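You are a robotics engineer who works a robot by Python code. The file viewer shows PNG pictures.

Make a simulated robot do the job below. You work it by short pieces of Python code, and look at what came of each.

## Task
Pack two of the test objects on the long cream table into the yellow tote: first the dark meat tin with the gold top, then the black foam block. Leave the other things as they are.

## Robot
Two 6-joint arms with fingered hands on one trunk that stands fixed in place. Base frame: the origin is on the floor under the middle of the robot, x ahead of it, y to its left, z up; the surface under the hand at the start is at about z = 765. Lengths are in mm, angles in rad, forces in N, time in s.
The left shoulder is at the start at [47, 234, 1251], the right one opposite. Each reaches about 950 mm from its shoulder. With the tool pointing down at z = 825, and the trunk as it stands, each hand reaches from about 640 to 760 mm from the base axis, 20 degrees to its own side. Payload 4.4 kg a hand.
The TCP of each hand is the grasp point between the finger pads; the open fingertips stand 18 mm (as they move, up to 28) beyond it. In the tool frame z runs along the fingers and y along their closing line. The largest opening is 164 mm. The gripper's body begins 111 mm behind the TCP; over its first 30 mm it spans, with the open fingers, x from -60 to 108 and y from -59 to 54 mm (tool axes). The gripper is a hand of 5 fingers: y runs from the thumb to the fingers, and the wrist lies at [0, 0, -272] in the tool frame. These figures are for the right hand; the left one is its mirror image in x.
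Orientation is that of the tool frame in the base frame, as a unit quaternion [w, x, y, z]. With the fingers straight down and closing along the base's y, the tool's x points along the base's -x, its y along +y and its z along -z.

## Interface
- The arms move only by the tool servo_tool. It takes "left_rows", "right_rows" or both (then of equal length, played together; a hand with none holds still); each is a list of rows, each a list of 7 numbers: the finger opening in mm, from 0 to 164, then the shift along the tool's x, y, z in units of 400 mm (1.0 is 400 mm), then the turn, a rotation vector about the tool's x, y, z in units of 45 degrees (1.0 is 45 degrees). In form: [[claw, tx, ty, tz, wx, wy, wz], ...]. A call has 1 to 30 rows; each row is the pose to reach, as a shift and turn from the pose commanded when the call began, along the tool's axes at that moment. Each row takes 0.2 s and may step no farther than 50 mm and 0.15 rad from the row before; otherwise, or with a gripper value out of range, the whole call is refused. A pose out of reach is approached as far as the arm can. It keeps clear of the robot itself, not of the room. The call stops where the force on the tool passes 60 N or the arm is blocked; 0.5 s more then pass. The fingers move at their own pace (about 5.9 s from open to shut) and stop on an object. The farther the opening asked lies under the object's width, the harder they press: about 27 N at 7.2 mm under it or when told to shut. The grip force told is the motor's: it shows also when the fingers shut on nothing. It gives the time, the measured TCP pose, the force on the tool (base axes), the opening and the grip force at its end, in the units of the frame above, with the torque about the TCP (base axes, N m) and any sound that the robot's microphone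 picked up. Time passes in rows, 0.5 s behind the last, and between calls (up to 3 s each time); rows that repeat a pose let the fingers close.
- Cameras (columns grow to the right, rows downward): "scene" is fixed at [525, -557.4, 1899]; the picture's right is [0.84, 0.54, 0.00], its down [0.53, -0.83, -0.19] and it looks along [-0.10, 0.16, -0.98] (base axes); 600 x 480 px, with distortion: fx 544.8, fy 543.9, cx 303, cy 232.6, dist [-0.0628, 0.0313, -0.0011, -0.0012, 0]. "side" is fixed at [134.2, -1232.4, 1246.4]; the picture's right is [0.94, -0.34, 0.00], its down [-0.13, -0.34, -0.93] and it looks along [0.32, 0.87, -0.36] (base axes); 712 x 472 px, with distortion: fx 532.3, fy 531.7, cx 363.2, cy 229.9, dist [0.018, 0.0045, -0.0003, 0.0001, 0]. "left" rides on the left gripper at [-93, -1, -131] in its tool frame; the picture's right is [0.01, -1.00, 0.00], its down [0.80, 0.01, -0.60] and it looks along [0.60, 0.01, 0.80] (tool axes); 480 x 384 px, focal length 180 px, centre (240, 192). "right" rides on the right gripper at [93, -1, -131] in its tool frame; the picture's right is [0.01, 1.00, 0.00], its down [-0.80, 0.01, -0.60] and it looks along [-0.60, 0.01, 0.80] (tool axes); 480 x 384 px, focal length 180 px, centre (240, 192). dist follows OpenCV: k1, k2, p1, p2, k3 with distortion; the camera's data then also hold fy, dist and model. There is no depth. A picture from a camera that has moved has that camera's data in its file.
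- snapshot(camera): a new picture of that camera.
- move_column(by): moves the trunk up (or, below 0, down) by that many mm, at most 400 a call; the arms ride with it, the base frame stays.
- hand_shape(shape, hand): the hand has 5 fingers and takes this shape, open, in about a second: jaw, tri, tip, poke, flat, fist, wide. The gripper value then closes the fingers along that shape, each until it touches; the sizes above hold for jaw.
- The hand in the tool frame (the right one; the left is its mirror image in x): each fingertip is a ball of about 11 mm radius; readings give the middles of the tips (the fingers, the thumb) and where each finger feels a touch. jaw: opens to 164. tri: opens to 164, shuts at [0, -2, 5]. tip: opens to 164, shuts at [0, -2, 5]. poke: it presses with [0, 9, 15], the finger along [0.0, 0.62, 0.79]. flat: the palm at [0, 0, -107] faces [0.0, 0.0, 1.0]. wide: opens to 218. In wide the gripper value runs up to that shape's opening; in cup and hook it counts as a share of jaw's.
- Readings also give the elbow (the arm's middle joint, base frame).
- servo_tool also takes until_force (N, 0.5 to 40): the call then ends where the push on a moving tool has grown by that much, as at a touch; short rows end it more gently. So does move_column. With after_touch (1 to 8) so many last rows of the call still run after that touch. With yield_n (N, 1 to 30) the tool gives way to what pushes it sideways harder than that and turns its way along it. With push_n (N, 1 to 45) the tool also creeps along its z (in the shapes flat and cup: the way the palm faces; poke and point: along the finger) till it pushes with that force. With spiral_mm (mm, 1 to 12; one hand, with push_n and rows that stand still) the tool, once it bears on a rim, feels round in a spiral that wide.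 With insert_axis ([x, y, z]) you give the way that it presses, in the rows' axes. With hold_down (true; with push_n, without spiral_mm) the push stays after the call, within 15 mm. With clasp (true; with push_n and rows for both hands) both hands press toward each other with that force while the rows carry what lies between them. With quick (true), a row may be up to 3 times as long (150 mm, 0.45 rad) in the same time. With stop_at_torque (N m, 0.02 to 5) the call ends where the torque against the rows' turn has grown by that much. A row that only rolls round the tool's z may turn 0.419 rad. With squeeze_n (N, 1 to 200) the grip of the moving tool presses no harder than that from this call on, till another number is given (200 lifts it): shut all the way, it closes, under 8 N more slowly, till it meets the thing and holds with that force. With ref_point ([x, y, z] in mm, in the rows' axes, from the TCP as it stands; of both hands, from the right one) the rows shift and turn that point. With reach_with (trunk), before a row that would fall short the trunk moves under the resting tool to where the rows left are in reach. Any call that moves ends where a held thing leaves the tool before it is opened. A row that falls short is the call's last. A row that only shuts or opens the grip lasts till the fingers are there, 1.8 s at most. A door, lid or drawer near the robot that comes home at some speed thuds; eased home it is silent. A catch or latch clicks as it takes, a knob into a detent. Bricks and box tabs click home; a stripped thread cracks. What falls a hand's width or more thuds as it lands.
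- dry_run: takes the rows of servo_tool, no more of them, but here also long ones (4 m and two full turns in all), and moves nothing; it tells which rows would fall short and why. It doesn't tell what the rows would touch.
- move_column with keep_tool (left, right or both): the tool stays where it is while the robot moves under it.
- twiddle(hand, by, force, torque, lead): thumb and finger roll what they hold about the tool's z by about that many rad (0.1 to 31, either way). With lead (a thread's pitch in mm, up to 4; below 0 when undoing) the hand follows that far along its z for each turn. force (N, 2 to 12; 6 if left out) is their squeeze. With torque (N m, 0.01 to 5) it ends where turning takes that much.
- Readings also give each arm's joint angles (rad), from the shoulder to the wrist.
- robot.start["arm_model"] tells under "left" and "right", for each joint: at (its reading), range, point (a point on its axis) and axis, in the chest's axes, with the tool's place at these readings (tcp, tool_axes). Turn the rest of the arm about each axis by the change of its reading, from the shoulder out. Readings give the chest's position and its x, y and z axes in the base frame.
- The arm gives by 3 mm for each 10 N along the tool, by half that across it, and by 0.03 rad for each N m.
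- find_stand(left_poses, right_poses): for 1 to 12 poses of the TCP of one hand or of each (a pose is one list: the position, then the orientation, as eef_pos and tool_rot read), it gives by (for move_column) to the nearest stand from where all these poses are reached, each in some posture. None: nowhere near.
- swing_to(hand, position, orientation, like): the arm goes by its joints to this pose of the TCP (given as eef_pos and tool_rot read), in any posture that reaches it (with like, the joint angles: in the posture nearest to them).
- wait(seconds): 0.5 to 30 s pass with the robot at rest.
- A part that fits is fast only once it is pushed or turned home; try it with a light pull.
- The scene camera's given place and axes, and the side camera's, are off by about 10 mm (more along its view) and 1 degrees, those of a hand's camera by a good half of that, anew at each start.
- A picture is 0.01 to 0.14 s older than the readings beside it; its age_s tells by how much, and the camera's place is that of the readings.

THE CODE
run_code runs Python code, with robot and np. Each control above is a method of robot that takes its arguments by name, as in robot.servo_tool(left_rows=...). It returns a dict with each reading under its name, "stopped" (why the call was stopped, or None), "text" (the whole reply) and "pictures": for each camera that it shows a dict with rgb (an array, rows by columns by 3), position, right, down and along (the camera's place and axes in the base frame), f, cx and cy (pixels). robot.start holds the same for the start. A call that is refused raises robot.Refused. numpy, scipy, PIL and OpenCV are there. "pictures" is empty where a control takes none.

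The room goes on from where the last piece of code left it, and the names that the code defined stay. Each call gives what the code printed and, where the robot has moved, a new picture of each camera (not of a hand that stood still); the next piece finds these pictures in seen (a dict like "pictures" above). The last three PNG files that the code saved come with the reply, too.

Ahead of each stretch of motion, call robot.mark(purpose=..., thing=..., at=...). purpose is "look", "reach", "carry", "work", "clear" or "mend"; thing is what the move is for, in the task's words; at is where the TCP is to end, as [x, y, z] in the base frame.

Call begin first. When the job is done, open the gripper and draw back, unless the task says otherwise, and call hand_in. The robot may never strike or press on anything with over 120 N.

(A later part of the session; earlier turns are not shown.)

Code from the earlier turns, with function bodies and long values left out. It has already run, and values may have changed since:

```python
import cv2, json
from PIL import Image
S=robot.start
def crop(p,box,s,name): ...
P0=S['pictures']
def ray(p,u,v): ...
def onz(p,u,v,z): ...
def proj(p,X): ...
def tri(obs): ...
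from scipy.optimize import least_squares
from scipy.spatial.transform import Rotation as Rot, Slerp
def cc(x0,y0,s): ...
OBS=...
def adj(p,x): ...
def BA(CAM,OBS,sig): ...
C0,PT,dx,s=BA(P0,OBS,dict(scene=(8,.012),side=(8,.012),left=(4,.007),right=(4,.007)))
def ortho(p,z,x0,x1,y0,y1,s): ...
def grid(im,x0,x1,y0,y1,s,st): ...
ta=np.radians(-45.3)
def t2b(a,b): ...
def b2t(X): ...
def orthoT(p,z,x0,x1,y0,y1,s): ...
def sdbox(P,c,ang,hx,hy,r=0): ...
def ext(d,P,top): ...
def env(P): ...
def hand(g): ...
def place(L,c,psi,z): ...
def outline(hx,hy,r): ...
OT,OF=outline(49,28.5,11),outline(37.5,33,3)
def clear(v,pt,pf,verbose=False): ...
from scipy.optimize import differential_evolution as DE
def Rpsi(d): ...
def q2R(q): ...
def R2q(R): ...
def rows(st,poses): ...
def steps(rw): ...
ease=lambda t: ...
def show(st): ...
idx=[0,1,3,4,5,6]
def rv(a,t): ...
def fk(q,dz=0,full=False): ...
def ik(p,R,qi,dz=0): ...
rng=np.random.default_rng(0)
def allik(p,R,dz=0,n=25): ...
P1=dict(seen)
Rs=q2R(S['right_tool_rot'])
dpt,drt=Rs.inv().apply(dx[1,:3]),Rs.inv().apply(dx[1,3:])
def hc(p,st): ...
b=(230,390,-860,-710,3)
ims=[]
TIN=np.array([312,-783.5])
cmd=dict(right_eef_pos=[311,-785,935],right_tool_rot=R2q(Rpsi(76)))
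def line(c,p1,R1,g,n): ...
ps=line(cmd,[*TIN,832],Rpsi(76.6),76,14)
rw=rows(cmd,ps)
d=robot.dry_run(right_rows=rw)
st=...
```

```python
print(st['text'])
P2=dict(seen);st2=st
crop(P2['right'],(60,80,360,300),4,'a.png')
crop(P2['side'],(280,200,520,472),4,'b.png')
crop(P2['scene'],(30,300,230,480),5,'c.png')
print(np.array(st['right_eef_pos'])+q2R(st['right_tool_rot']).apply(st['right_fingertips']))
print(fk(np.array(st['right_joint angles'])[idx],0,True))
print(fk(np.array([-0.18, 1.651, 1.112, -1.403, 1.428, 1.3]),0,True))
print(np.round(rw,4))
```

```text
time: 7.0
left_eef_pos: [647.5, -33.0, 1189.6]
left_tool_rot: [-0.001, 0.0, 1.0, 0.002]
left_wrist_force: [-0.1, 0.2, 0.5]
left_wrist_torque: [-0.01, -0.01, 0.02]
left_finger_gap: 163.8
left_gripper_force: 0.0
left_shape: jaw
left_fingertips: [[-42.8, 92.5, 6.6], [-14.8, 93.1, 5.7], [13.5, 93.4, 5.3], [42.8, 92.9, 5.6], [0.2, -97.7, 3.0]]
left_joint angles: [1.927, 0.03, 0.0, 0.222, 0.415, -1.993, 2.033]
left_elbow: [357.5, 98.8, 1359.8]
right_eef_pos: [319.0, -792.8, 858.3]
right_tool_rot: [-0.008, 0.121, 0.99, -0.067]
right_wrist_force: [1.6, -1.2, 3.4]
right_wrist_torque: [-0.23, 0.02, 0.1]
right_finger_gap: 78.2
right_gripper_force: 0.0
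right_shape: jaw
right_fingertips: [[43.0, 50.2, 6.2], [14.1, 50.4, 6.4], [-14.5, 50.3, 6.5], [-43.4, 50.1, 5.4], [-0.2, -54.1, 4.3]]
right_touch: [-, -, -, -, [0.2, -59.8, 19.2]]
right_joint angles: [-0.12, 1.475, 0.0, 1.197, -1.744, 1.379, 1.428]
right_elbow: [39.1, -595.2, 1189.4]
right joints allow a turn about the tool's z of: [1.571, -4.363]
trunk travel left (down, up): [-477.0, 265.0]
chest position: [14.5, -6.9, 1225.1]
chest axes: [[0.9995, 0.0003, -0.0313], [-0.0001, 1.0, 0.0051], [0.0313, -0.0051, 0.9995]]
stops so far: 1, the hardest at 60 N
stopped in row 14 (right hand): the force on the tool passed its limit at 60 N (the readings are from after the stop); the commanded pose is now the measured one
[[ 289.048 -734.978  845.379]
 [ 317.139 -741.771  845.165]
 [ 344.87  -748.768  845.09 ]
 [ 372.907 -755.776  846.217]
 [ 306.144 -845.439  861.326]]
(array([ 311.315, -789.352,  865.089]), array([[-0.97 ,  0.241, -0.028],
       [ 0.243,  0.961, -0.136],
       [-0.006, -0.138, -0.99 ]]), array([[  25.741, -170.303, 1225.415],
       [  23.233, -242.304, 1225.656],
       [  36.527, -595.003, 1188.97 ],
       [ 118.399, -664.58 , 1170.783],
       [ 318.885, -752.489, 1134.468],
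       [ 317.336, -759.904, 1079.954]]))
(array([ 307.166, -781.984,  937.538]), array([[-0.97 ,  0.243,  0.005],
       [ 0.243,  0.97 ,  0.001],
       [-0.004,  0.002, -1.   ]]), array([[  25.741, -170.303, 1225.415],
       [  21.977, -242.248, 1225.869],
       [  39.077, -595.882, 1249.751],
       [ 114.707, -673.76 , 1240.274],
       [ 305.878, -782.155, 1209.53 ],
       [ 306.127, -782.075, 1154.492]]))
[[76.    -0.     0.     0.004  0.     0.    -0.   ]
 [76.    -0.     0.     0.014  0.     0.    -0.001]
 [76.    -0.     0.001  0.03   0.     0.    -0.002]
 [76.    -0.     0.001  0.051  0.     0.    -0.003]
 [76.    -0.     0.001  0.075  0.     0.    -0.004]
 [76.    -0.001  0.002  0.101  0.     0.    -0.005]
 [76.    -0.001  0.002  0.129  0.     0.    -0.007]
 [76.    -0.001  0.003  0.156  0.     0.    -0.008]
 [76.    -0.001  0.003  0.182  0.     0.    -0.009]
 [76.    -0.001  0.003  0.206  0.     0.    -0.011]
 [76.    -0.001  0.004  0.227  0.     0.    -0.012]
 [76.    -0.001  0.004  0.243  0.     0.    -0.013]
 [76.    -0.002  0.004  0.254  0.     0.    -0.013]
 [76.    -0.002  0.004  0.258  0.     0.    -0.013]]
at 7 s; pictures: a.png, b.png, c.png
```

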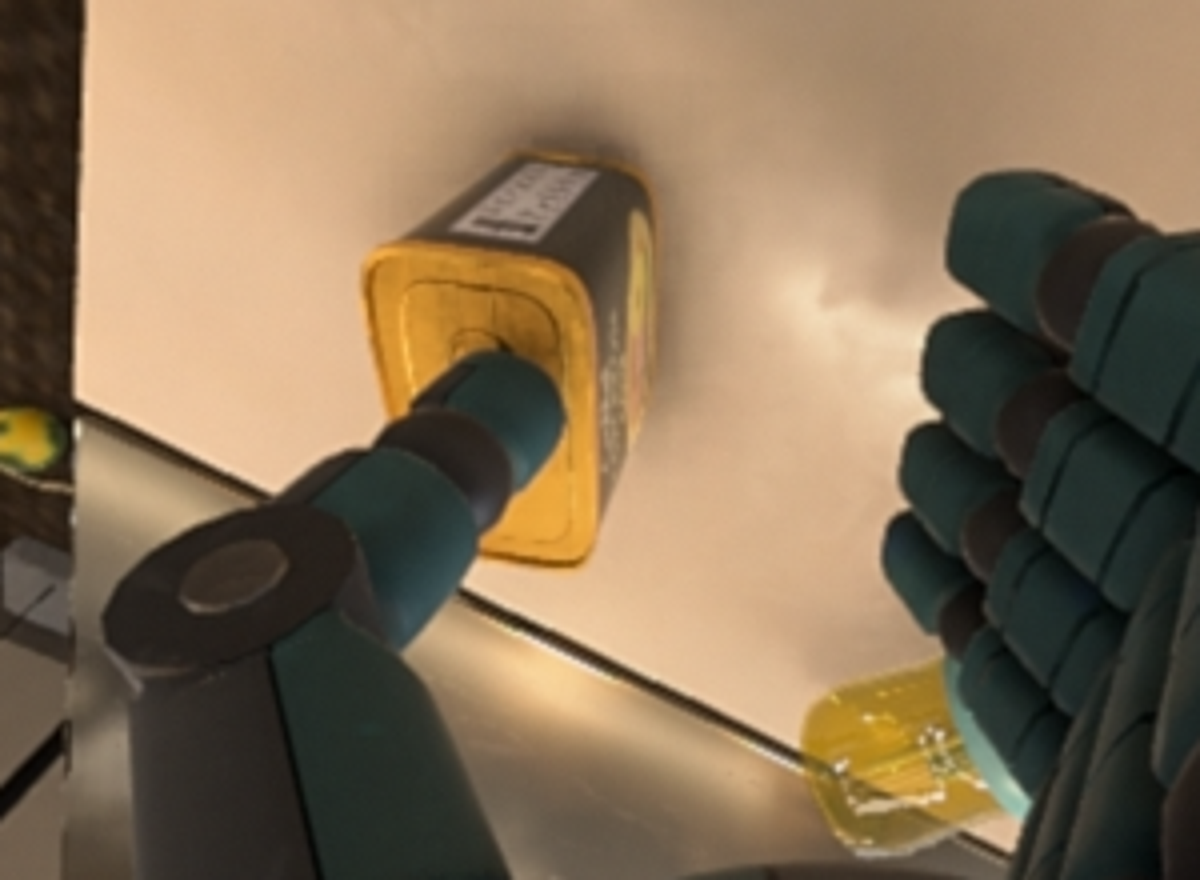

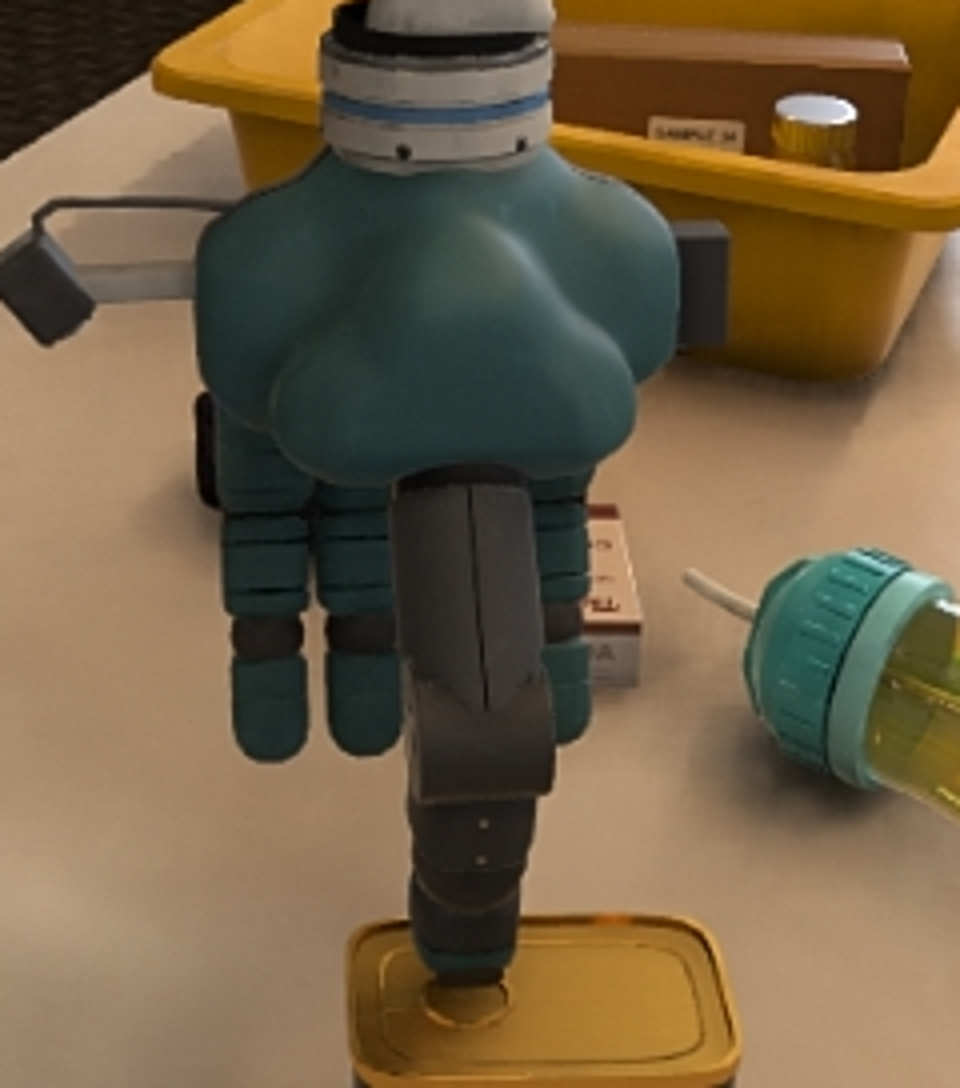

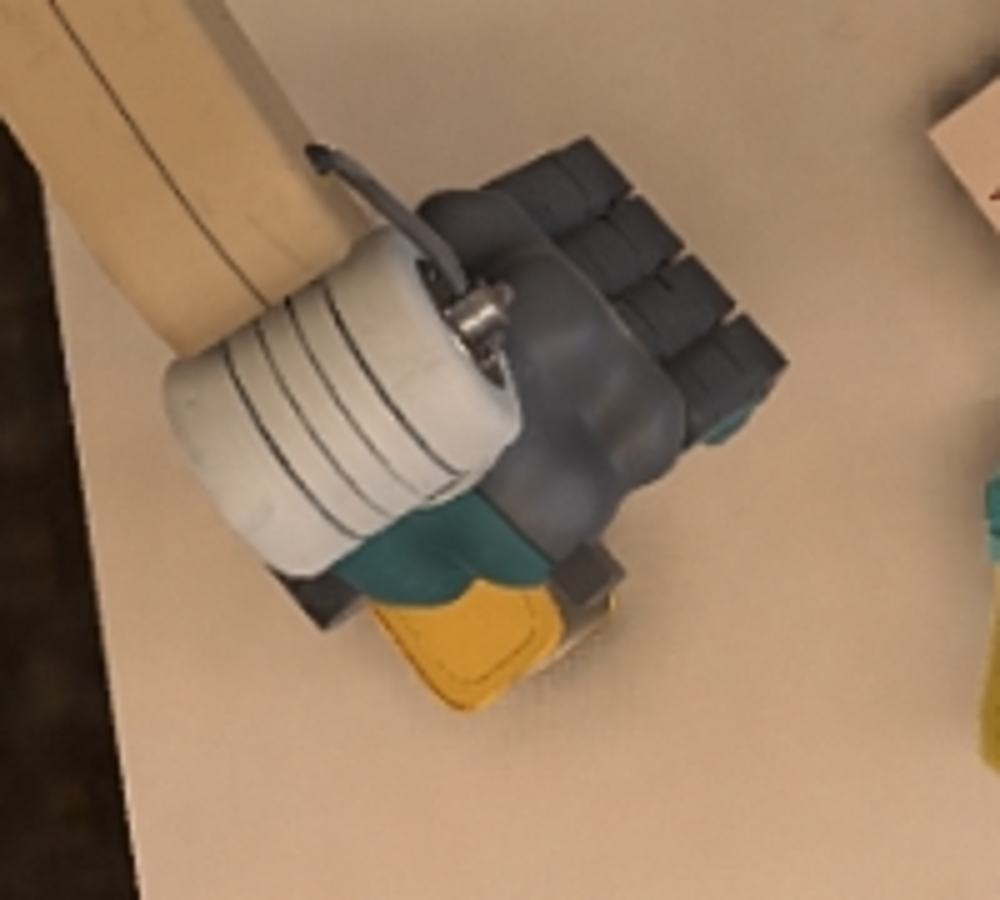

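```python
def fix(P,st):
    out={}
    for c in('scene','side'):
        if c in P: out[c]=dict(C0[c],rgb=P[c]['rgb'])
    if 'right' in P: out['right']=hc(P['right'],st)
    return out
C2=fix(P2,st2)
b=(240,400,-930,-780,3)
Image.fromarray(np.hstack([grid(ortho(C2[c],847,*b),*b,20) for c in('scene','side','right')])).save('a.png')
def totool(st,X): return q2R(st['right_tool_rot']).inv().apply(np.array(X)-st['right_eef_pos'])
def onplane(p,st,uv,ax,val):
    o,d=ray(p,*uv);o=totool(st,o);d=q2R(st['right_tool_rot']).inv().apply(d);return o+d*(val-o[ax])/d[ax]
r2,s2,c2=cc(60,80,4),cc(280,200,4),cc(30,300,5)
print('finger PIP',onplane(C2['right'],st2,(417,162),0,55))
print('finger DIP',onplane(C2['right'],st2,r2(1090,285),0,43))
print('finger tip',onplane(C2['right'],st2,r2(995,225),0,43))
print('thumb knuckle',onplane(C2['right'],st2,r2(233,575),0,16),onplane(C2['right'],st2,r2(105,625),0,15))
print('thumb DIP',onplane(C2['right'],st2,r2(445,470),0,0),'tip',onplane(C2['right'],st2,r2(505,410),0,0))
for z in(-50,-60,-70): print('knuckle corners',onplane(C2['scene'],st2,c2(587,138),2,z),onplane(C2['scene'],st2,c2(788,362),2,z))
print('thumb width',onplane(C2['side'],st2,s2(418,790),1,-80),onplane(C2['side'],st2,s2(555,790),1,-80))
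print('tip width',onplane(C2['side'],st2,s2(412,940),1,-54),onplane(C2['side'],st2,s2(517,940),1,-54))
print('fing width',onplane(C2['side'],st2,s2(232,720),1,50),onplane(C2['side'],st2,s2(592,700),1,50),onplane(C2['side'],st2,s2(222,530),1,75))
L=robot.snapshot(camera='left')['pictures']['left']
crop(L,(330,130,480,330),6,'b.png')
dd=np.abs(np.asarray(P2['scene']['rgb']).astype(int)-np.asarray(P0['scene']['rgb'])).astype(np.uint8);Image.fromarray(dd).save('c.png')
```

```text
finger PIP [ 55.     86.854 -49.905]
finger DIP [43.    64.567 -9.863]
finger tip [43.    56.774 20.649]
thumb knuckle [ 16.    -73.513 -56.196] [ 15.    -87.021 -64.888]
thumb DIP [  0.    -59.625 -10.592] tip [  0.    -52.495  12.568]
knuckle corners [ 63.411  85.623 -50.   ] [-46.357  85.567 -50.   ]
knuckle corners [ 61.314  86.13  -60.   ] [-47.371  86.075 -60.   ]
knuckle corners [ 59.216  86.637 -70.   ] [-48.384  86.582 -70.   ]
thumb width [ 22.071 -80.    -50.268] [-10.104 -80.    -47.958]
tip width [ 20.199 -54.      7.208] [ -6.341 -54.      9.344]
fing width [59.549 50.     2.453] [-48.25   50.      3.196] [ 60.074  75.    -46.656]
at 7 s; pictures: a.png, b.png, c.png
```

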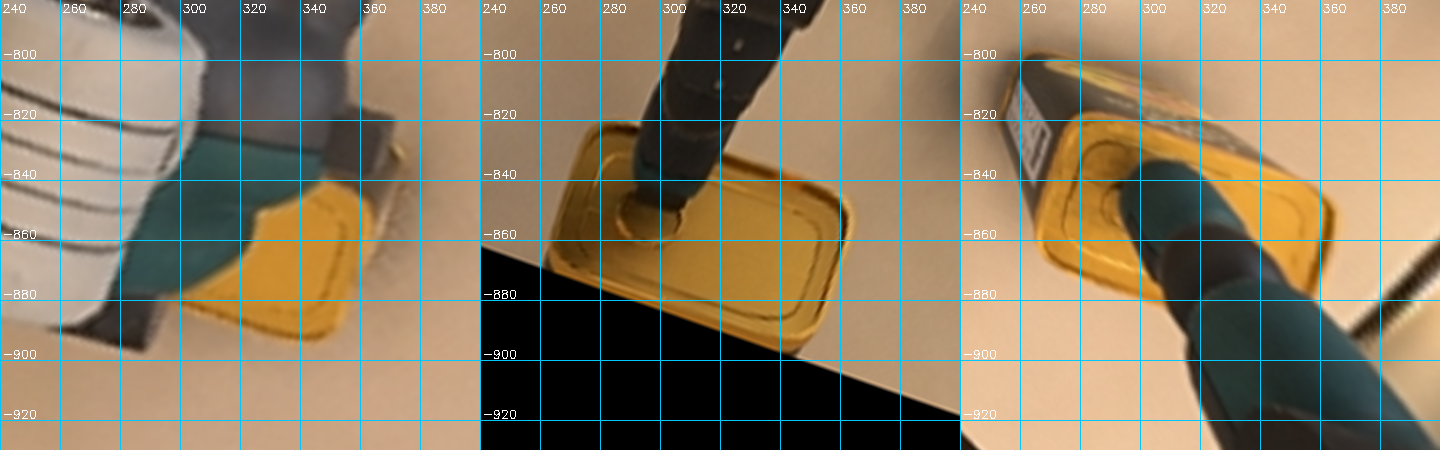

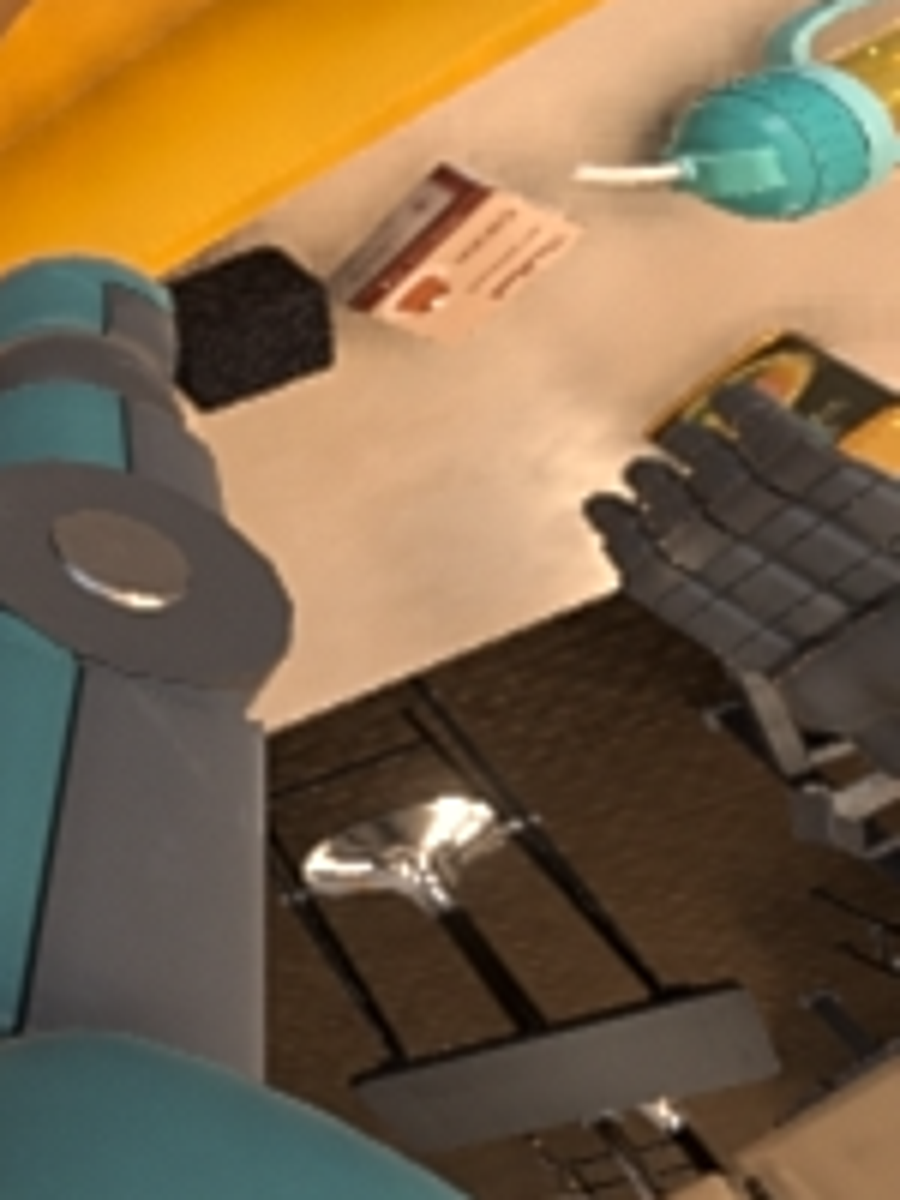

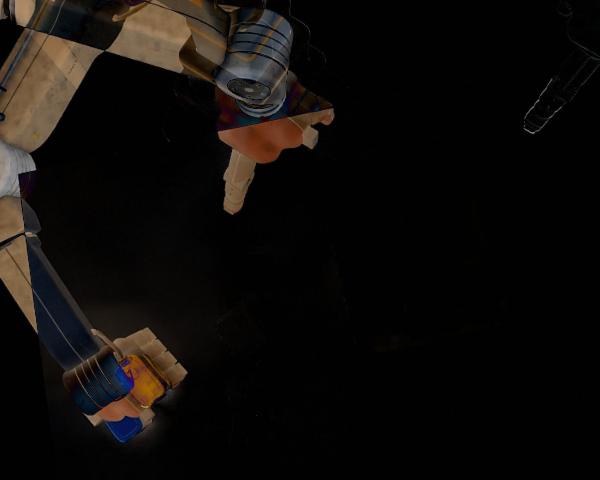

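```python
crop(P1['scene'],(110,305,200,395),10,'a.png')
crop(P0['scene'],(200,160,270,230),10,'b.png')
A=Image.open('b.png');crop(P0['scene'],(505,80,575,150),10,'b.png');B=Image.open('b.png')
Image.fromarray(np.hstack([np.array(A),np.array(B)])).save('b.png')
crop(P1['side'],(310,270,450,430),7,'c.png')
```

```text
Traceback (most recent call last):
  File "code15", line 5, in <module>
    Image.fromarray(np.hstack([np.array(A),np.array(B)])).save('b.png')
                               ~~~~~~~~^^^
OSError: unrecognized data stream contents when reading image file
at 7 s; pictures: a.png, b.png
```

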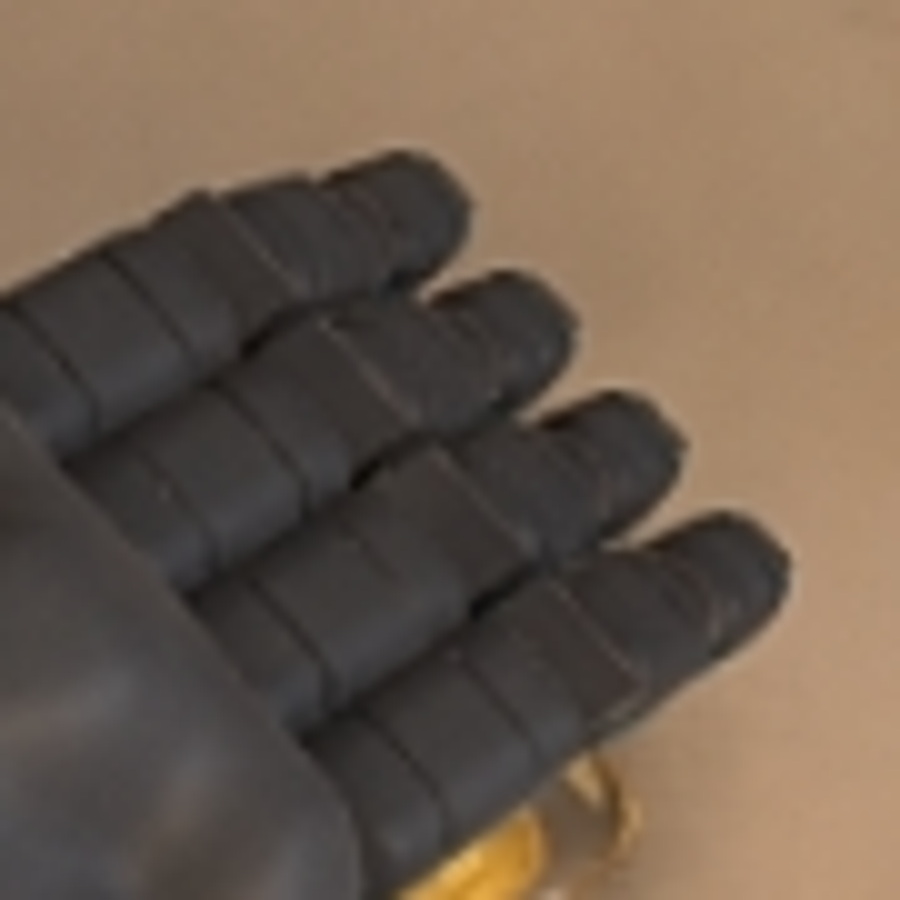

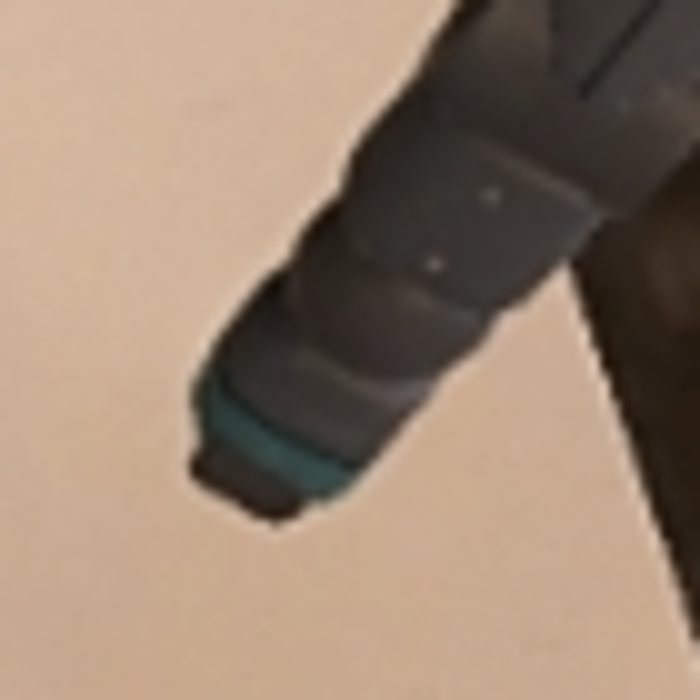

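```python
st1=dict(right_eef_pos=[313.9,-787.6,931.3],right_tool_rot=[0.001,0.123,0.992,0.003],right_fingertips=S['right_fingertips'])
def tips(st,h='right'): return np.array(st[h+'_eef_pos'])+q2R(st[h+'_tool_rot']).apply(st[h+'_fingertips'])
s0=cc(240,0,6);c1=cc(110,305,10);cl=cc(505,80,10);r1=cc(180,80,5)
T0,TL,T1,T2=tips(S),tips(S,'left'),tips(st1),tips(st2)
KN=[('side',T0[0],s0(184,591)),('side',T0[1],s0(279,587)),('side',T0[2],s0(373,581)),('side',T0[4],s0(487,668)),
('side',TL[3],s0(783,290)),('side',TL[2],s0(844,289)),('side',TL[1],s0(908,286)),('side',TL[0],s0(972,284)),('side',TL[4],s0(1069,307)),
('side',T2[0],s2(269,726)),('side',T2[1],s2(363,720)),('side',T2[3],s2(557,711)),('side',T2[4],s2(465,930)),
('scene',T1[0],c1(405,215)),('scene',T1[1],c1(511,334)),('scene',T1[2],c1(619,455)),('scene',T1[3],c1(727,575)),('scene',TL[4],cl(290,412)),('scene',T0[4],(233,203))]
for c,X,uv in KN: print(c,(proj(C0[c],X)[0]-uv).round(1),end=' ')
OB={k:dict(v) for k,v in OBS.items()}
OB['ring']['r1']=r1(313,276);OB['cD']['r1']=r1(838,333);OB['cC']['r1']=r1(728,547)
CAM=dict(P0,r1=P1['right'],r2=P2['right'])
RT=dict(right=q2R(S['right_tool_rot']),r1=q2R(st1['right_tool_rot']),r2=q2R(st2['right_tool_rot']))
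pn=list(OB)
def cams(x):
    C=dict(scene=adj(CAM['scene'],x[:6]),side=adj(CAM['side'],x[6:12]),left=adj(CAM['left'],x[12:18]))
    for c,R in RT.items(): C[c]=adj(CAM[c],np.r_[R.apply(x[18:21]),R.apply(x[21:24])])
    return C
sg=np.repeat([8,.012,8,.012,4,.008,4,.008],3)
def res(x):
    C=cams(x);r=list(x[:24]/sg)
    for k,X in zip(pn,x[24:].reshape(-1,3)):
        for c,uv in OB[k].items(): r+=list((proj(C[c],X)[0]-uv)/0.6)
        if k.startswith('tc'): r.append((X[2]-765)/4)
    for c,X,uv in KN: r+=list((proj(C[c],X)[0]-uv)/1.0)
    return np.array(r)
s=least_squares(res,np.r_[np.zeros(24),np.concatenate([PT[k] for k in pn])],x_scale='jac')
print('\n',s.cost,s.x[:24].reshape(4,6))
CN=cams(s.x);PN=dict(zip(pn,s.x[24:].reshape(-1,3)))
for c,X,uv in KN: print(c,(proj(CN[c],X)[0]-uv).round(1),end=' ')
print()
for k in pn: print(k,PN[k].round(1),(PN[k]-PT[k]).round(1))
```

```text
side [ 0.2 -1.8] side [ 0.4 -1.6] side [-0.1 -1.3] side [ 2.  -1.9] side [-0.4 -2.7] side [ 0.5 -2.8] side [ 0.6 -2.3] side [ 0.4 -1.7] side [ 1.3 -3.1] side [4.8 0.4] side [5.6 0.5] side [ 4.7 -0.9] side [ 7.  -1.4] scene [0.1 4.4] scene [0.2 4.7] scene [0.1 4.2] scene [-0.   5.2] scene [ 1.6 -0.5] scene [-0.2  2.9] 
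 35.567690883670856 [[ 7.541 -2.986 -0.674  0.    -0.003  0.   ]
 [-3.169 -4.181  0.761 -0.005 -0.004  0.013]
 [ 2.525 -3.412  6.684 -0.004 -0.008  0.011]
 [-2.711 -5.528 -4.11  -0.002  0.002 -0.003]]
side [-0.6 -0.1] side [-0.5  0.2] side [-1.1  0.5] side [0.  0.2] side [-0.6 -0.6] side [ 0.3 -0.7] side [ 0.3 -0.1] side [0.1 0.5] side [ 0.5 -0.7] side [0.  0.6] side [0.6 0.8] side [-0.6 -0.2] side [ 0.4 -1.5] scene [-0.   0.7] scene [-0.   0.9] scene [-0.3  0.4] scene [-0.5  1.4] scene [ 0.2 -0.9] scene [0.  0.1] 
cA [ 399.4 -557.9  796.2] [ 4.3 -3.9  3. ]
cB [ 480.6 -587.4  798.7] [ 4.5 -3.6  3.3]
cC [ 453.4 -660.6  796.3] [ 4.5 -3.7  2.5]
cD [ 372.6 -631.2  796.3] [ 4.6 -3.8  3. ]
straw [ 486.2 -636.2  794.9] [ 4.8 -3.6  3.2]
cyl [ 678.8 -397.4  872. ] [ 3.5 -2.5  4.5]
E [ 569.3 -260.8  868.9] [ 2.9 -3.1  4.3]
F [ 592.1 -216.5  867.6] [ 2.7 -3.   4.5]
G [ 781.9 -314.1  867.9] [ 3.1 -2.1  5. ]
H [ 759.1 -358.   868.3] [ 3.3 -2.2  4.8]
ring [ 298.9 -785.   847.7] [ 5.  -4.4  2.3]
tc1 [680.3 260.3 767.2] [ 0.6 -0.1  0.5]
tc2 [1181.2 -244.7  768.5] [4.6 0.2 5.1]
Eb [ 569.6 -260.7  775.3] [ 2.9 -3.5  6. ]
at 7 s; pictures: none, as the robot has not moved
```

```python
xs_=s.x.copy();C0=dict(scene=CN['scene'],side=CN['side'],left=CN['left'],right=CN['right']);PT=PN
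dpt,drt=xs_[18:21],xs_[21:24]
C2=fix(P2,st2)
b=(240,400,-930,-780,3)
Image.fromarray(np.hstack([grid(ortho(C2[c],849,*b),*b,20) for c in('scene','side','right')])).save('a.png')
TC=np.array([623.2,-298.2])
b=(-220,220,-170,170,2)
Image.fromarray(np.hstack([grid(orthoT(C0['scene'],z,*b),*b,50) for z in(884,773)])).save('b.png')
print('thumb knuckle',onplane(C2['right'],st2,r2(233,575),0,16),onplane(C2['right'],st2,r2(105,625),0,15))
print('thumb DIP',onplane(C2['right'],st2,r2(445,470),0,0),'tip',onplane(C2['right'],st2,r2(505,410),0,0))
print('finger DIP',onplane(C2['right'],st2,r2(1090,285),0,43))
print('knuckle corners',onplane(C2['scene'],st2,c2(587,138),2,-60),onplane(C2['scene'],st2,c2(788,362),2,-60))
cart=np.array([b2t(PT[k]) for k in 'EFGH']);cc0=cart.mean(0);e=cart[3]-cart[0];cang=np.arctan2(e[1],e[0]);cyl=b2t(PT['cyl'])
def env(P):
    t=np.clip((P[:,2]-773)/111,0,1)
    return dict(wall=ext(-sdbox(P,np.zeros(2),0,160+18*t,120+15*t,22+10*t),P,884),
      carton=ext(sdbox(P,cc0,cang,107,25),P,868),cyl=ext(np.linalg.norm(P[:,:2]-cyl,axis=1)-20,P,872))
def hand(g):
    L=[]
    def chain(x,pts):
        for a,b in zip(pts[:-1],pts[1:]):
            for t in np.linspace(0,1,5)[:-1]: L.append([x,*(np.array(a)*(1-t)+np.array(b)*t)])
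    for x in(-43,-14,14,43): chain(x,[(g/2+11,6,11),(g*.4+27,-15,11.5),(74,-56,13),(40,-107,13)])
    chain(0,[(-g/2-15,4,14),(-g*.4-33,-15,14),(-78,-60,18),(-35,-115,18)])
    return np.array(L)
def Rt(psi,tx,ty): return Rpsi(psi)*Rot.from_rotvec(np.radians([tx,ty,0]))
Rtb=Rot.from_rotvec([0,0,-ta])
HT,HF=hand(68),hand(77)
def clear2(v,verbose=False):
    out={}
    for nm,c,ps,tl,H,O,z in(('tin',v[:2],v[4],v[6:8],HT,OT,839),('foam',v[2:4],v[5],v[8:10],HF,OF,812)):
        for L,P,k in((H,(Rtb*Rt(ps,*tl)).apply(H[:,:3]-[0,0,5])+[*c,z-5],'h'),(O,place(O,c,np.radians(ps)-ta,776),'o')):
            E=env(P)
            if nm=='foam': E['tin']=ext(sdbox(P,v[:2],np.radians(v[4])-ta,28.5,49,11),P,856)
            for o,d in E.items(): out[nm+k+'-'+o]=round(float((d-L[:,3]).min()),2)
    return out if verbose else min(out.values())
TIN=np.array([318,-861.]);MO=np.array([7,-4.5,-6.5])
def wd(tl): return np.linalg.norm(np.array([*TIN,832])-MO+Rt(71,*tl).apply([0,0,-272])-[24,-242,1225.6])
for tl in((0,0),(5,0),(-5,0),(0,8),(0,-8)): print(tl,wd(tl),Rt(71,*tl).apply([0,0,1]))
for rt,rf in(((40,100),(90,170)),((100,200),(90,170)),((100,200),(20,90)),((60,170),(150,200))):
    r=DE(lambda v:-clear2(v)+max(0,wd(v[6:8])-664)+0.04*np.abs(v[6:]).sum(),[(-130,110),(-100,0),(-130,110),(-100,0),rt,rf,(-12,12),(-12,12),(-12,12),(-10,10)],maxiter=120,popsize=8,seed=1,polish=False,tol=1e-3)
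    print(rt,rf,r.x.round(1),clear2(r.x),wd(r.x[6:8]))
```

```text
thumb knuckle [ 16.    -75.115 -64.469] [ 15.    -87.931 -72.61 ]
thumb DIP [  0.    -62.325 -20.244] tip [  0.    -55.436   1.881]
finger DIP [ 43.     54.051 -23.877]
knuckle corners [ 56.118  81.957 -60.   ] [-52.966  82.457 -60.   ]
(0, 0) 687.9151546520835 [ 0.  0. -1.]
(5, 0) 671.4990293567158 [-0.028 -0.082 -0.996]
(-5, 0) 705.0859754598144 [ 0.028  0.082 -0.996]
(0, 8) 714.8204906610221 [-0.132  0.045 -0.99 ]
(0, -8) 663.012015738181 [ 0.132 -0.045 -0.99 ]
(40, 100) (90, 170) [ 42.7 -65.4 -82.  -56.3  99.7 138.6  -0.2  -9.9   0.2  -0.4] 2.84 658.1347394575644
(100, 200) (90, 170) [ 46.4 -60.6 -72.1 -57.8 124.2 134.5   0.5 -11.4   6.6   0.1] 8.12 651.4323544572442
(100, 200) (20, 90) [  43.7  -32.  -102.9  -13.6  173.6   63.1    0.3   -7.5  -11.     9.1] -0.85 663.4637600493147
(60, 170) (150, 200) [-32.8 -64.3 105.4 -27.6 136.7 187.5   3.4  -4.7   1.2   0.9] 6.46 661.5591345558875
at 7 s; pictures: a.png, b.png
```

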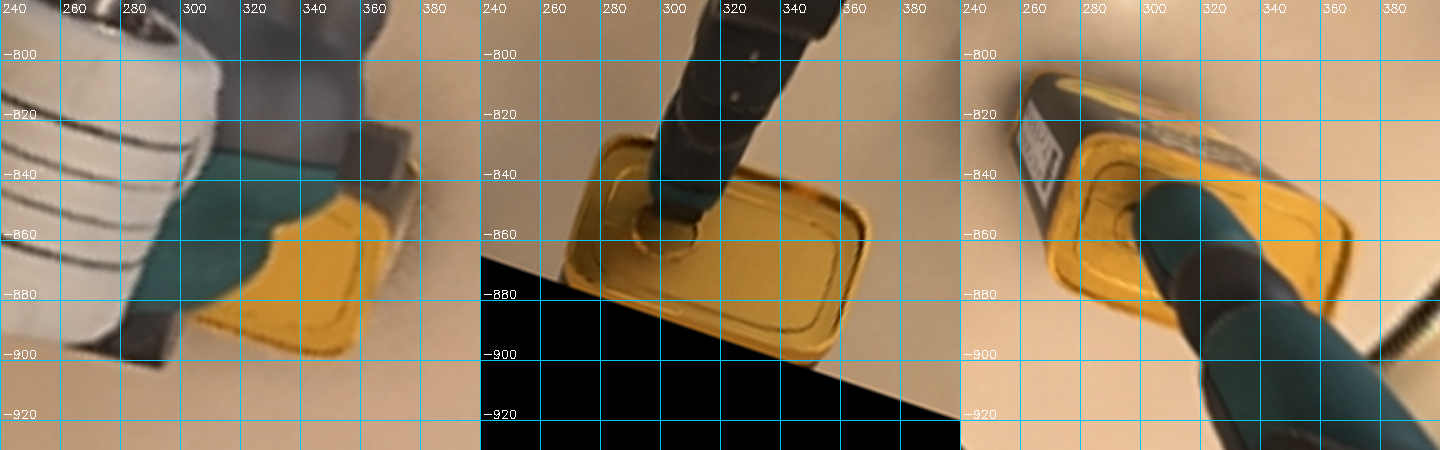

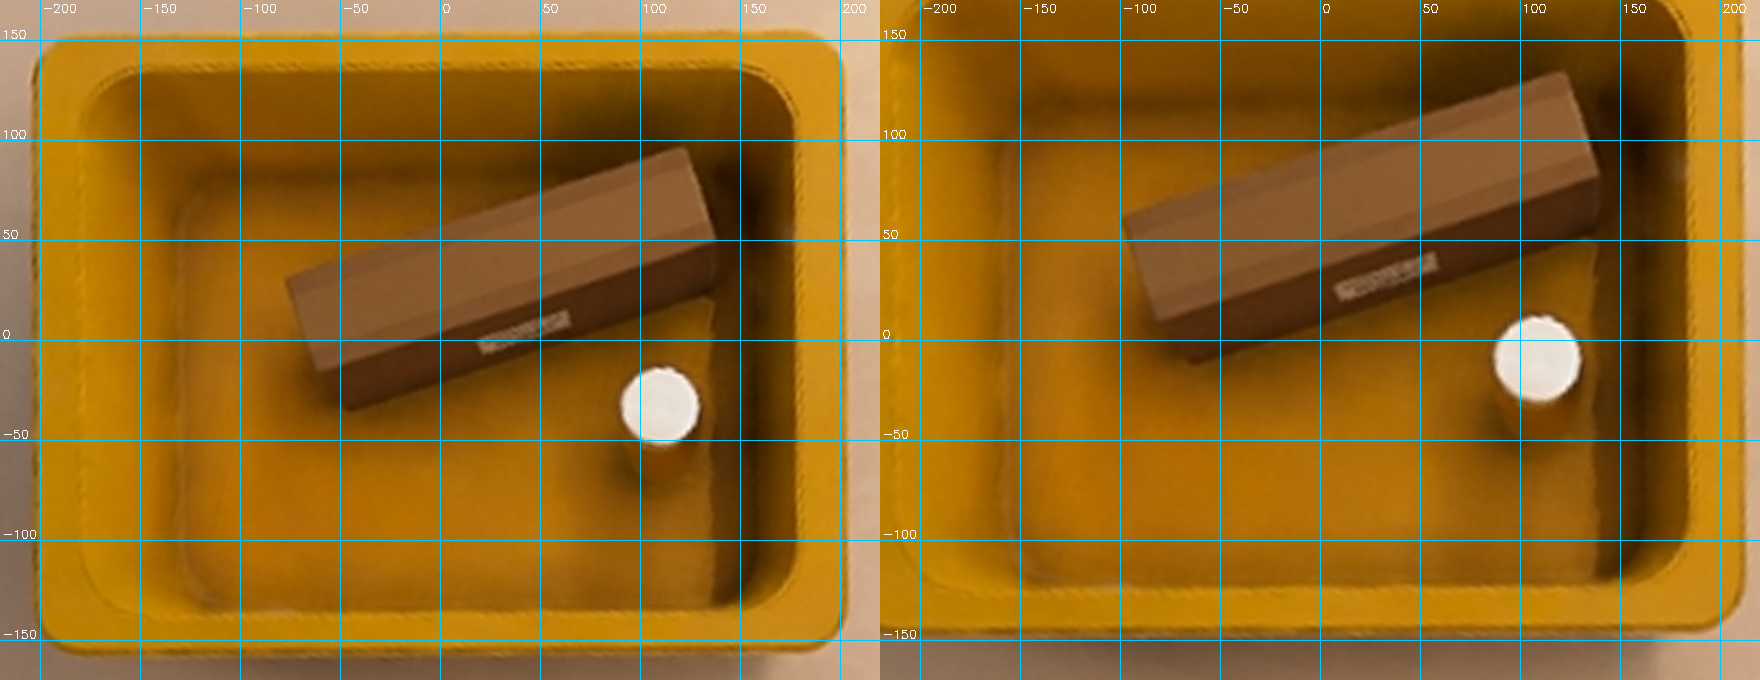

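```python
TIN=np.array([320,-861.]);TC=t2b(-1,-0.5);cart=np.array([b2t(PT[k]) for k in 'EFGH']);cc0=cart.mean(0);cyl=b2t(PT['cyl'])
def hand(g):
    L=[]
    def chain(x,pts):
        for a,b in zip(pts[:-1],pts[1:]):
            for t in np.linspace(0,1,5)[:-1]: L.append([x,*(np.array(a)*(1-t)+np.array(b)*t)])
    for x in(-43,-14,14,43): chain(x,[(g/2+11,6,11),(g*.4+25,-19,11.5),(72,-58,12.5),(40,-107,13)])
    chain(0,[(-g/2-15,4,14),(-g*.4-31,-19,14),(-76,-62,17),(-35,-115,18)])
    return np.array(L)
HT,HF=hand(68),hand(77)
A=[];y=[]
for _ in range(60):
    p=np.array([rng.uniform(500,630),rng.uniform(-380,-280),815]);R=Rt(125,rng.uniform(-6,3),rng.uniform(-12,0))
    q,e=ik(p-MO,R,np.array([.45,.3,1.1,-2.7,1.5,1.1]),190)
    if e<.1: A.append([1,*p[:2],*R.apply([0,0,1])[:2]]);y.append(q[3])
co=np.linalg.lstsq(np.array(A),y,rcond=None)[0];print(co,np.abs(np.array(A)@co-y).max())
def q5(c,ps,tl): return co@[1,*t2b(*c),*Rt(ps,*tl).apply([0,0,1])[:2]]
for sd_ in(1,2,3):
    r=DE(lambda v:-clear2(v)+max(0,wd(v[6:8])-660)+0.08*np.abs(v[6:]).sum()+100*max(0,-2.82-q5(v[2:4],v[5],v[8:10])),[(0,70),(-80,-30),(-110,-50),(-80,-40),(105,175),(100,160),(-8,8),(-12,0),(-10,10),(-10,5)],maxiter=220,popsize=8,seed=sd_,polish=False,tol=1e-4)
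    print(r.x.round(1),clear2(r.x),wd(r.x[6:8]),q5(r.x[2:4],r.x[5],r.x[8:10]));print(clear2(r.x,True))
```

```text
[-3.47   0.    -0.002 -0.04   1.478] 0.019146709561155273
[ 46.6 -60.  -76.1 -60.8 123.7 100.1   0.3  -9.1  -4.7   0.1] 8.76 659.6847679924211 -2.818676742245596
{'tinh-wall': 23.23, 'tinh-carton': 8.92, 'tinh-cyl': 8.82, 'tino-wall': 8.76, 'tino-carton': 27.52, 'tino-cyl': 8.78, 'foamh-wall': 8.78, 'foamh-carton': 11.68, 'foamh-cyl': 105.58, 'foamh-tin': 8.78, 'foamo-wall': 11.17, 'foamo-carton': 9.87, 'foamo-cyl': 120.82, 'foamo-tin': 47.51}
[ 46.1 -59.6 -92.  -58.5 123.3 134.9  -0.  -10.   -7.3  -0.4] 9.05 658.1389300294999 -2.8166019214642257
{'tinh-wall': 24.05, 'tinh-carton': 9.11, 'tinh-cyl': 9.06, 'tino-wall': 9.05, 'tino-carton': 27.04, 'tino-cyl': 9.08, 'foamh-wall': 9.05, 'foamh-carton': 37.93, 'foamh-cyl': 85.25, 'foamh-tin': 9.05, 'foamo-wall': 24.28, 'foamo-carton': 9.19, 'foamo-cyl': 149.77, 'foamo-tin': 69.25}
[ 46.  -59.6 -92.3 -58.6 123.2 134.7  -0.  -10.   -7.4  -0.1] 9.06 658.0730772366894 -2.8199256574539806
{'tinh-wall': 24.08, 'tinh-carton': 9.06, 'tinh-cyl': 9.06, 'tino-wall': 9.06, 'tino-carton': 27.02, 'tino-cyl': 9.09, 'foamh-wall': 9.06, 'foamh-carton': 38.1, 'foamh-cyl': 85.36, 'foamh-tin': 9.08, 'foamo-wall': 24.35, 'foamo-carton': 9.33, 'foamo-cyl': 149.89, 'foamo-tin': 69.59}
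at 7 s; pictures: none, as the robot has not moved
```

```python
V=r.x.copy()
cmd=dict(right_eef_pos=st2['right_eef_pos'],right_tool_rot=st2['right_tool_rot'])
RG_T=Rt(71,0,-10)
GT=np.array([*TIN,827])-RG_T.apply([0,0,5]);print(GT)
p0=np.array(cmd['right_eef_pos']);sl=Slerp([0,1],Rot.concatenate([q2R(cmd['right_tool_rot']),RG_T]))
n=9;ps=[]
for i in range(1,n+1):
    t=i/n;h=ease((t-.2)/.8);z=p0[2]+(888-p0[2])*ease(t/.5)
    ps.append((np.r_[p0[:2]+(GT[:2]-p0[:2])*h,z],sl(h),78 if i<3 else 100))
rw=rows(cmd,ps);print(steps(rw))
d=robot.dry_run(right_rows=rows(cmd,ps+[(GT+[0,0,30],RG_T,100),(GT,RG_T,100)]));print(d['text'])
if d['text'].startswith('every'):
    robot.mark(purpose="mend",thing="dark meat tin with the gold top",at=[float(GT[0]),float(GT[1]),888.])
    st=robot.servo_tool(right_rows=rw);show(st)
    cmd=dict(right_eef_pos=ps[-1][0],right_tool_rot=R2q(RG_T))
```

```text
[ 319.179 -860.717  831.924]
(array([ 4.,  9., 11., 12., 13., 14., 13.,  9.,  4.]), array([0.  , 0.  , 0.02, 0.03, 0.05, 0.05, 0.04, 0.03, 0.01]))
every row is in reach
right fingertips at the last pose, as now bent (base frame): [[292.0, -797.0, 821.0], [319.0, -806.0, 826.0], [345.0, -815.0, 830.0], [372.0, -825.0, 835.0], [298.0, -909.0, 829.0]]
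stopped None
time 9.3
right_eef_pos [317.1, -859.5, 885.4]
right_tool_rot [0.086, 0.167, 0.982, -0.006]
right_wrist_force [-0.1, -0.5, 0.0]
right_wrist_torque [0.02, -0.02, -0.01]
right_finger_gap 98.0
right_gripper_force 0.1
right_fingertips [[43.6, 61.2, 6.3], [13.9, 60.7, 6.6], [-14.4, 60.9, 5.9], [-42.5, 60.9, 5.6], [-0.1, -64.3, 2.8]]
right_joint angles [-0.026, 1.487, 0.0, 0.812, -1.508, 1.321, 1.124]
right_elbow [53.8, -595.8, 1191.6]
psi 70.78073807076329 z [ 0.167 -0.041 -0.985]
at 9 s; pictures: scene, right, side
```

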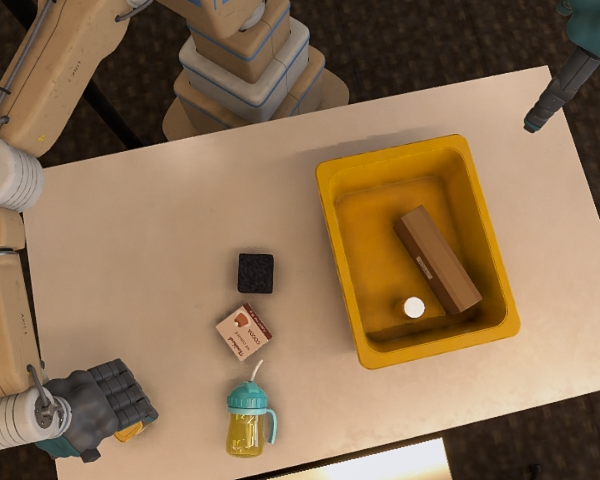

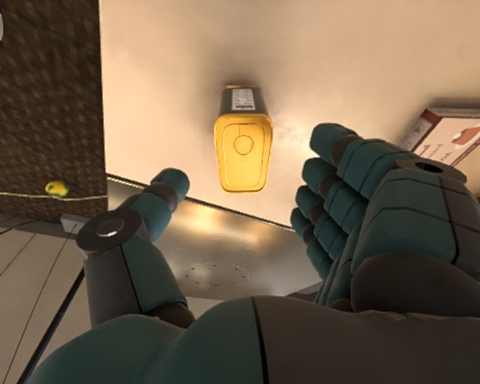

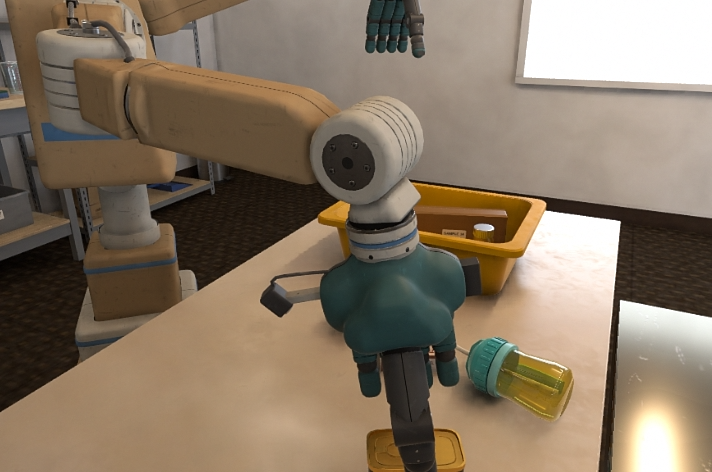

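```python
P3=dict(seen);st3=st;C3=fix(P3,st3)
b=(240,400,-930,-780,3)
Image.fromarray(np.hstack([grid(ortho(C3[c],849,*b),*b,20) for c in('scene','side','right')])).save('a.png')
im=ortho(C3['right'],849,*b);hsv=cv2.cvtColor(im,cv2.COLOR_RGB2HSV)
m=((hsv[...,1]>120)&(hsv[...,2]>150)).astype(np.uint8);m=cv2.morphologyEx(m,cv2.MORPH_CLOSE,np.ones((7,7)))
cs,_=cv2.findContours(m,cv2.RETR_EXTERNAL,cv2.CHAIN_APPROX_NONE);k=max(cs,key=cv2.contourArea)
(u,v),(w,h),a=cv2.minAreaRect(k);print(b[0]+u/3,b[3]-v/3,w/3,h/3,a)
print(robot.dry_run(right_rows=[[98,0,0,0,0,0,0]])['text']);print(tips(st3));print(tips(dict(cmd,right_fingertips=st3['right_fingertips'])))
```

```text
320.0164794921875 -862.4193013509115 99.93241373697917 56.70563761393229 17.504472732543945
every row is in reach
right fingertips at the last pose, as now bent (base frame): [[296.0, -787.0, 877.0], [323.0, -797.0, 882.0], [349.0, -806.0, 887.0], [376.0, -815.0, 892.0], [294.0, -919.0, 885.0]]
[[ 297.773 -787.714  872.777]
 [ 325.262 -797.912  877.55 ]
 [ 351.513 -806.951  883.082]
 [ 377.579 -816.13   888.181]
 [ 296.497 -920.354  881.569]]
[[ 299.54  -789.229  874.225]
 [ 327.082 -799.241  879.087]
 [ 353.383 -808.086  884.69 ]
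 [ 379.5   -817.078  889.865]
 [ 298.798 -921.705  885.26 ]]
at 9 s; pictures: scene, side, a.png
```

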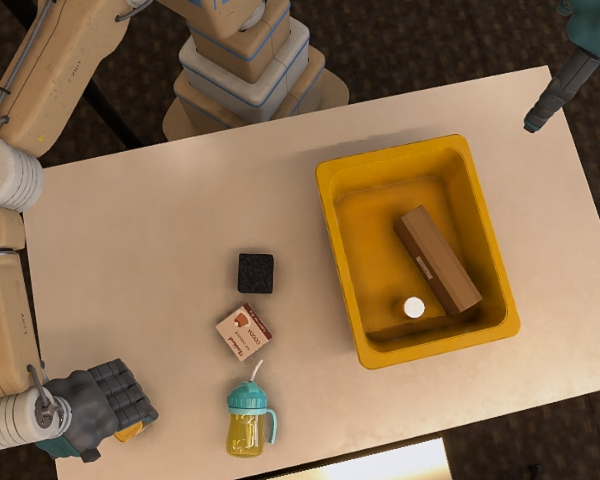

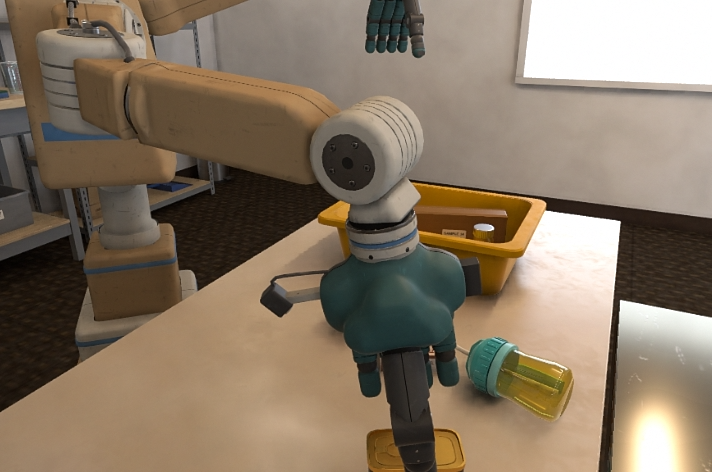

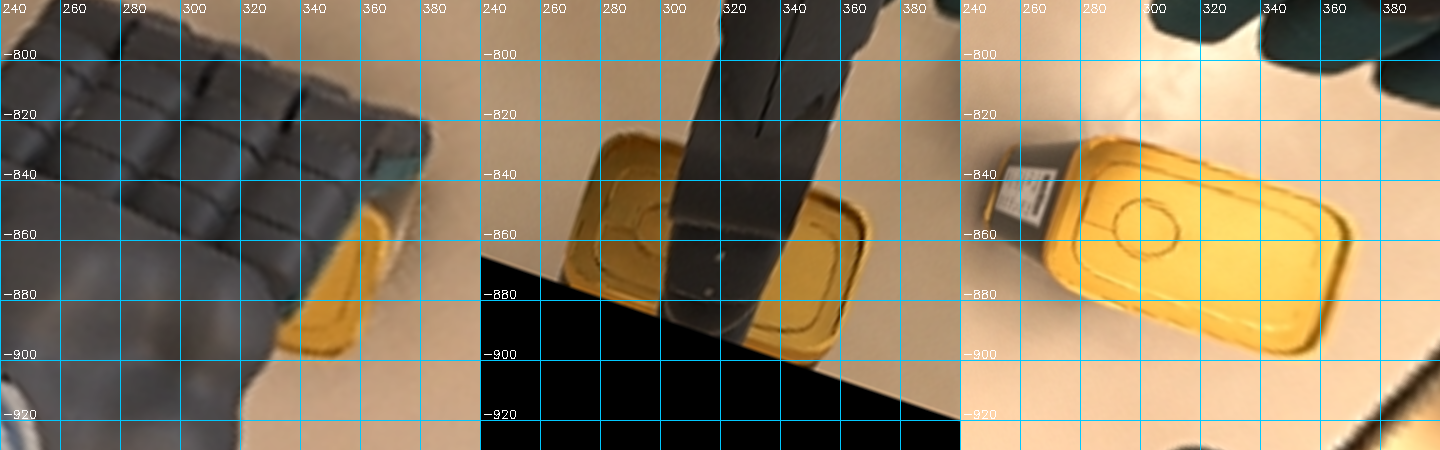

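```python
TIN=np.array([320,-862.]);RG_T=Rt(71.7,0,-10);GT=np.array([*TIN,825])-RG_T.apply([0,0,5])
ps=line(st,GT,RG_T,76,8);ps=[(p,R,98 if i<3 else 76) for i,(p,R,g) in enumerate(ps)]
robot.mark(purpose="reach",thing="dark meat tin with the gold top",at=[float(x) for x in GT])
st=robot.servo_tool(right_rows=rows(st,ps),until_force=8);show(st);print(st.get('right_touch'))
im=np.asarray(st['pictures']['right']['rgb']).astype(np.uint8);hsv=cv2.cvtColor(im,cv2.COLOR_RGB2HSV)
u,v=proj(hc(st['pictures']['right'],st),[*TIN,849])[0].astype(int);pt_=hsv[v-8:v+8,u-18:u+18];ok=(pt_[...,1]>120).mean();print(u,v,ok)
if st['stopped'] is None and ok>.9:
    st=robot.servo_tool(right_rows=[[46,0,0,0,0,0,0]]*2);show(st);print(st.get('right_touch'))
```

```text
stopped None
time 12.9
right_eef_pos [317.4, -859.4, 834.7]
right_tool_rot [0.086, 0.157, 0.984, -0.014]
right_wrist_force [0.7, 0.6, 0.6]
right_wrist_torque [-0.02, -0.01, -0.01]
right_finger_gap 75.7
right_gripper_force 0.1
right_fingertips [[43.3, 50.1, 6.0], [14.5, 49.7, 6.1], [-13.9, 49.6, 5.9], [-42.4, 50.1, 5.5], [0.4, -51.7, 3.2]]
right_joint angles [0.012, 1.388, 0.0, 0.777, -1.609, 1.265, 1.084]
right_elbow [56.2, -591.0, 1160.7]
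psi 71.86666660314494 z [ 0.165 -0.055 -0.985]
None
Traceback (most recent call last):
  File "code21", line 6, in <module>
    im=np.asarray(st['pictures']['right']['rgb']).astype(np.uint8);hsv=cv2.cvtColor(im,cv2.COLOR_RGB2HSV)
                  ~~~~~~~~~~~~~~^^^^^^^^^
KeyError: 'right'
at 13 s; pictures: scene, right, side
```

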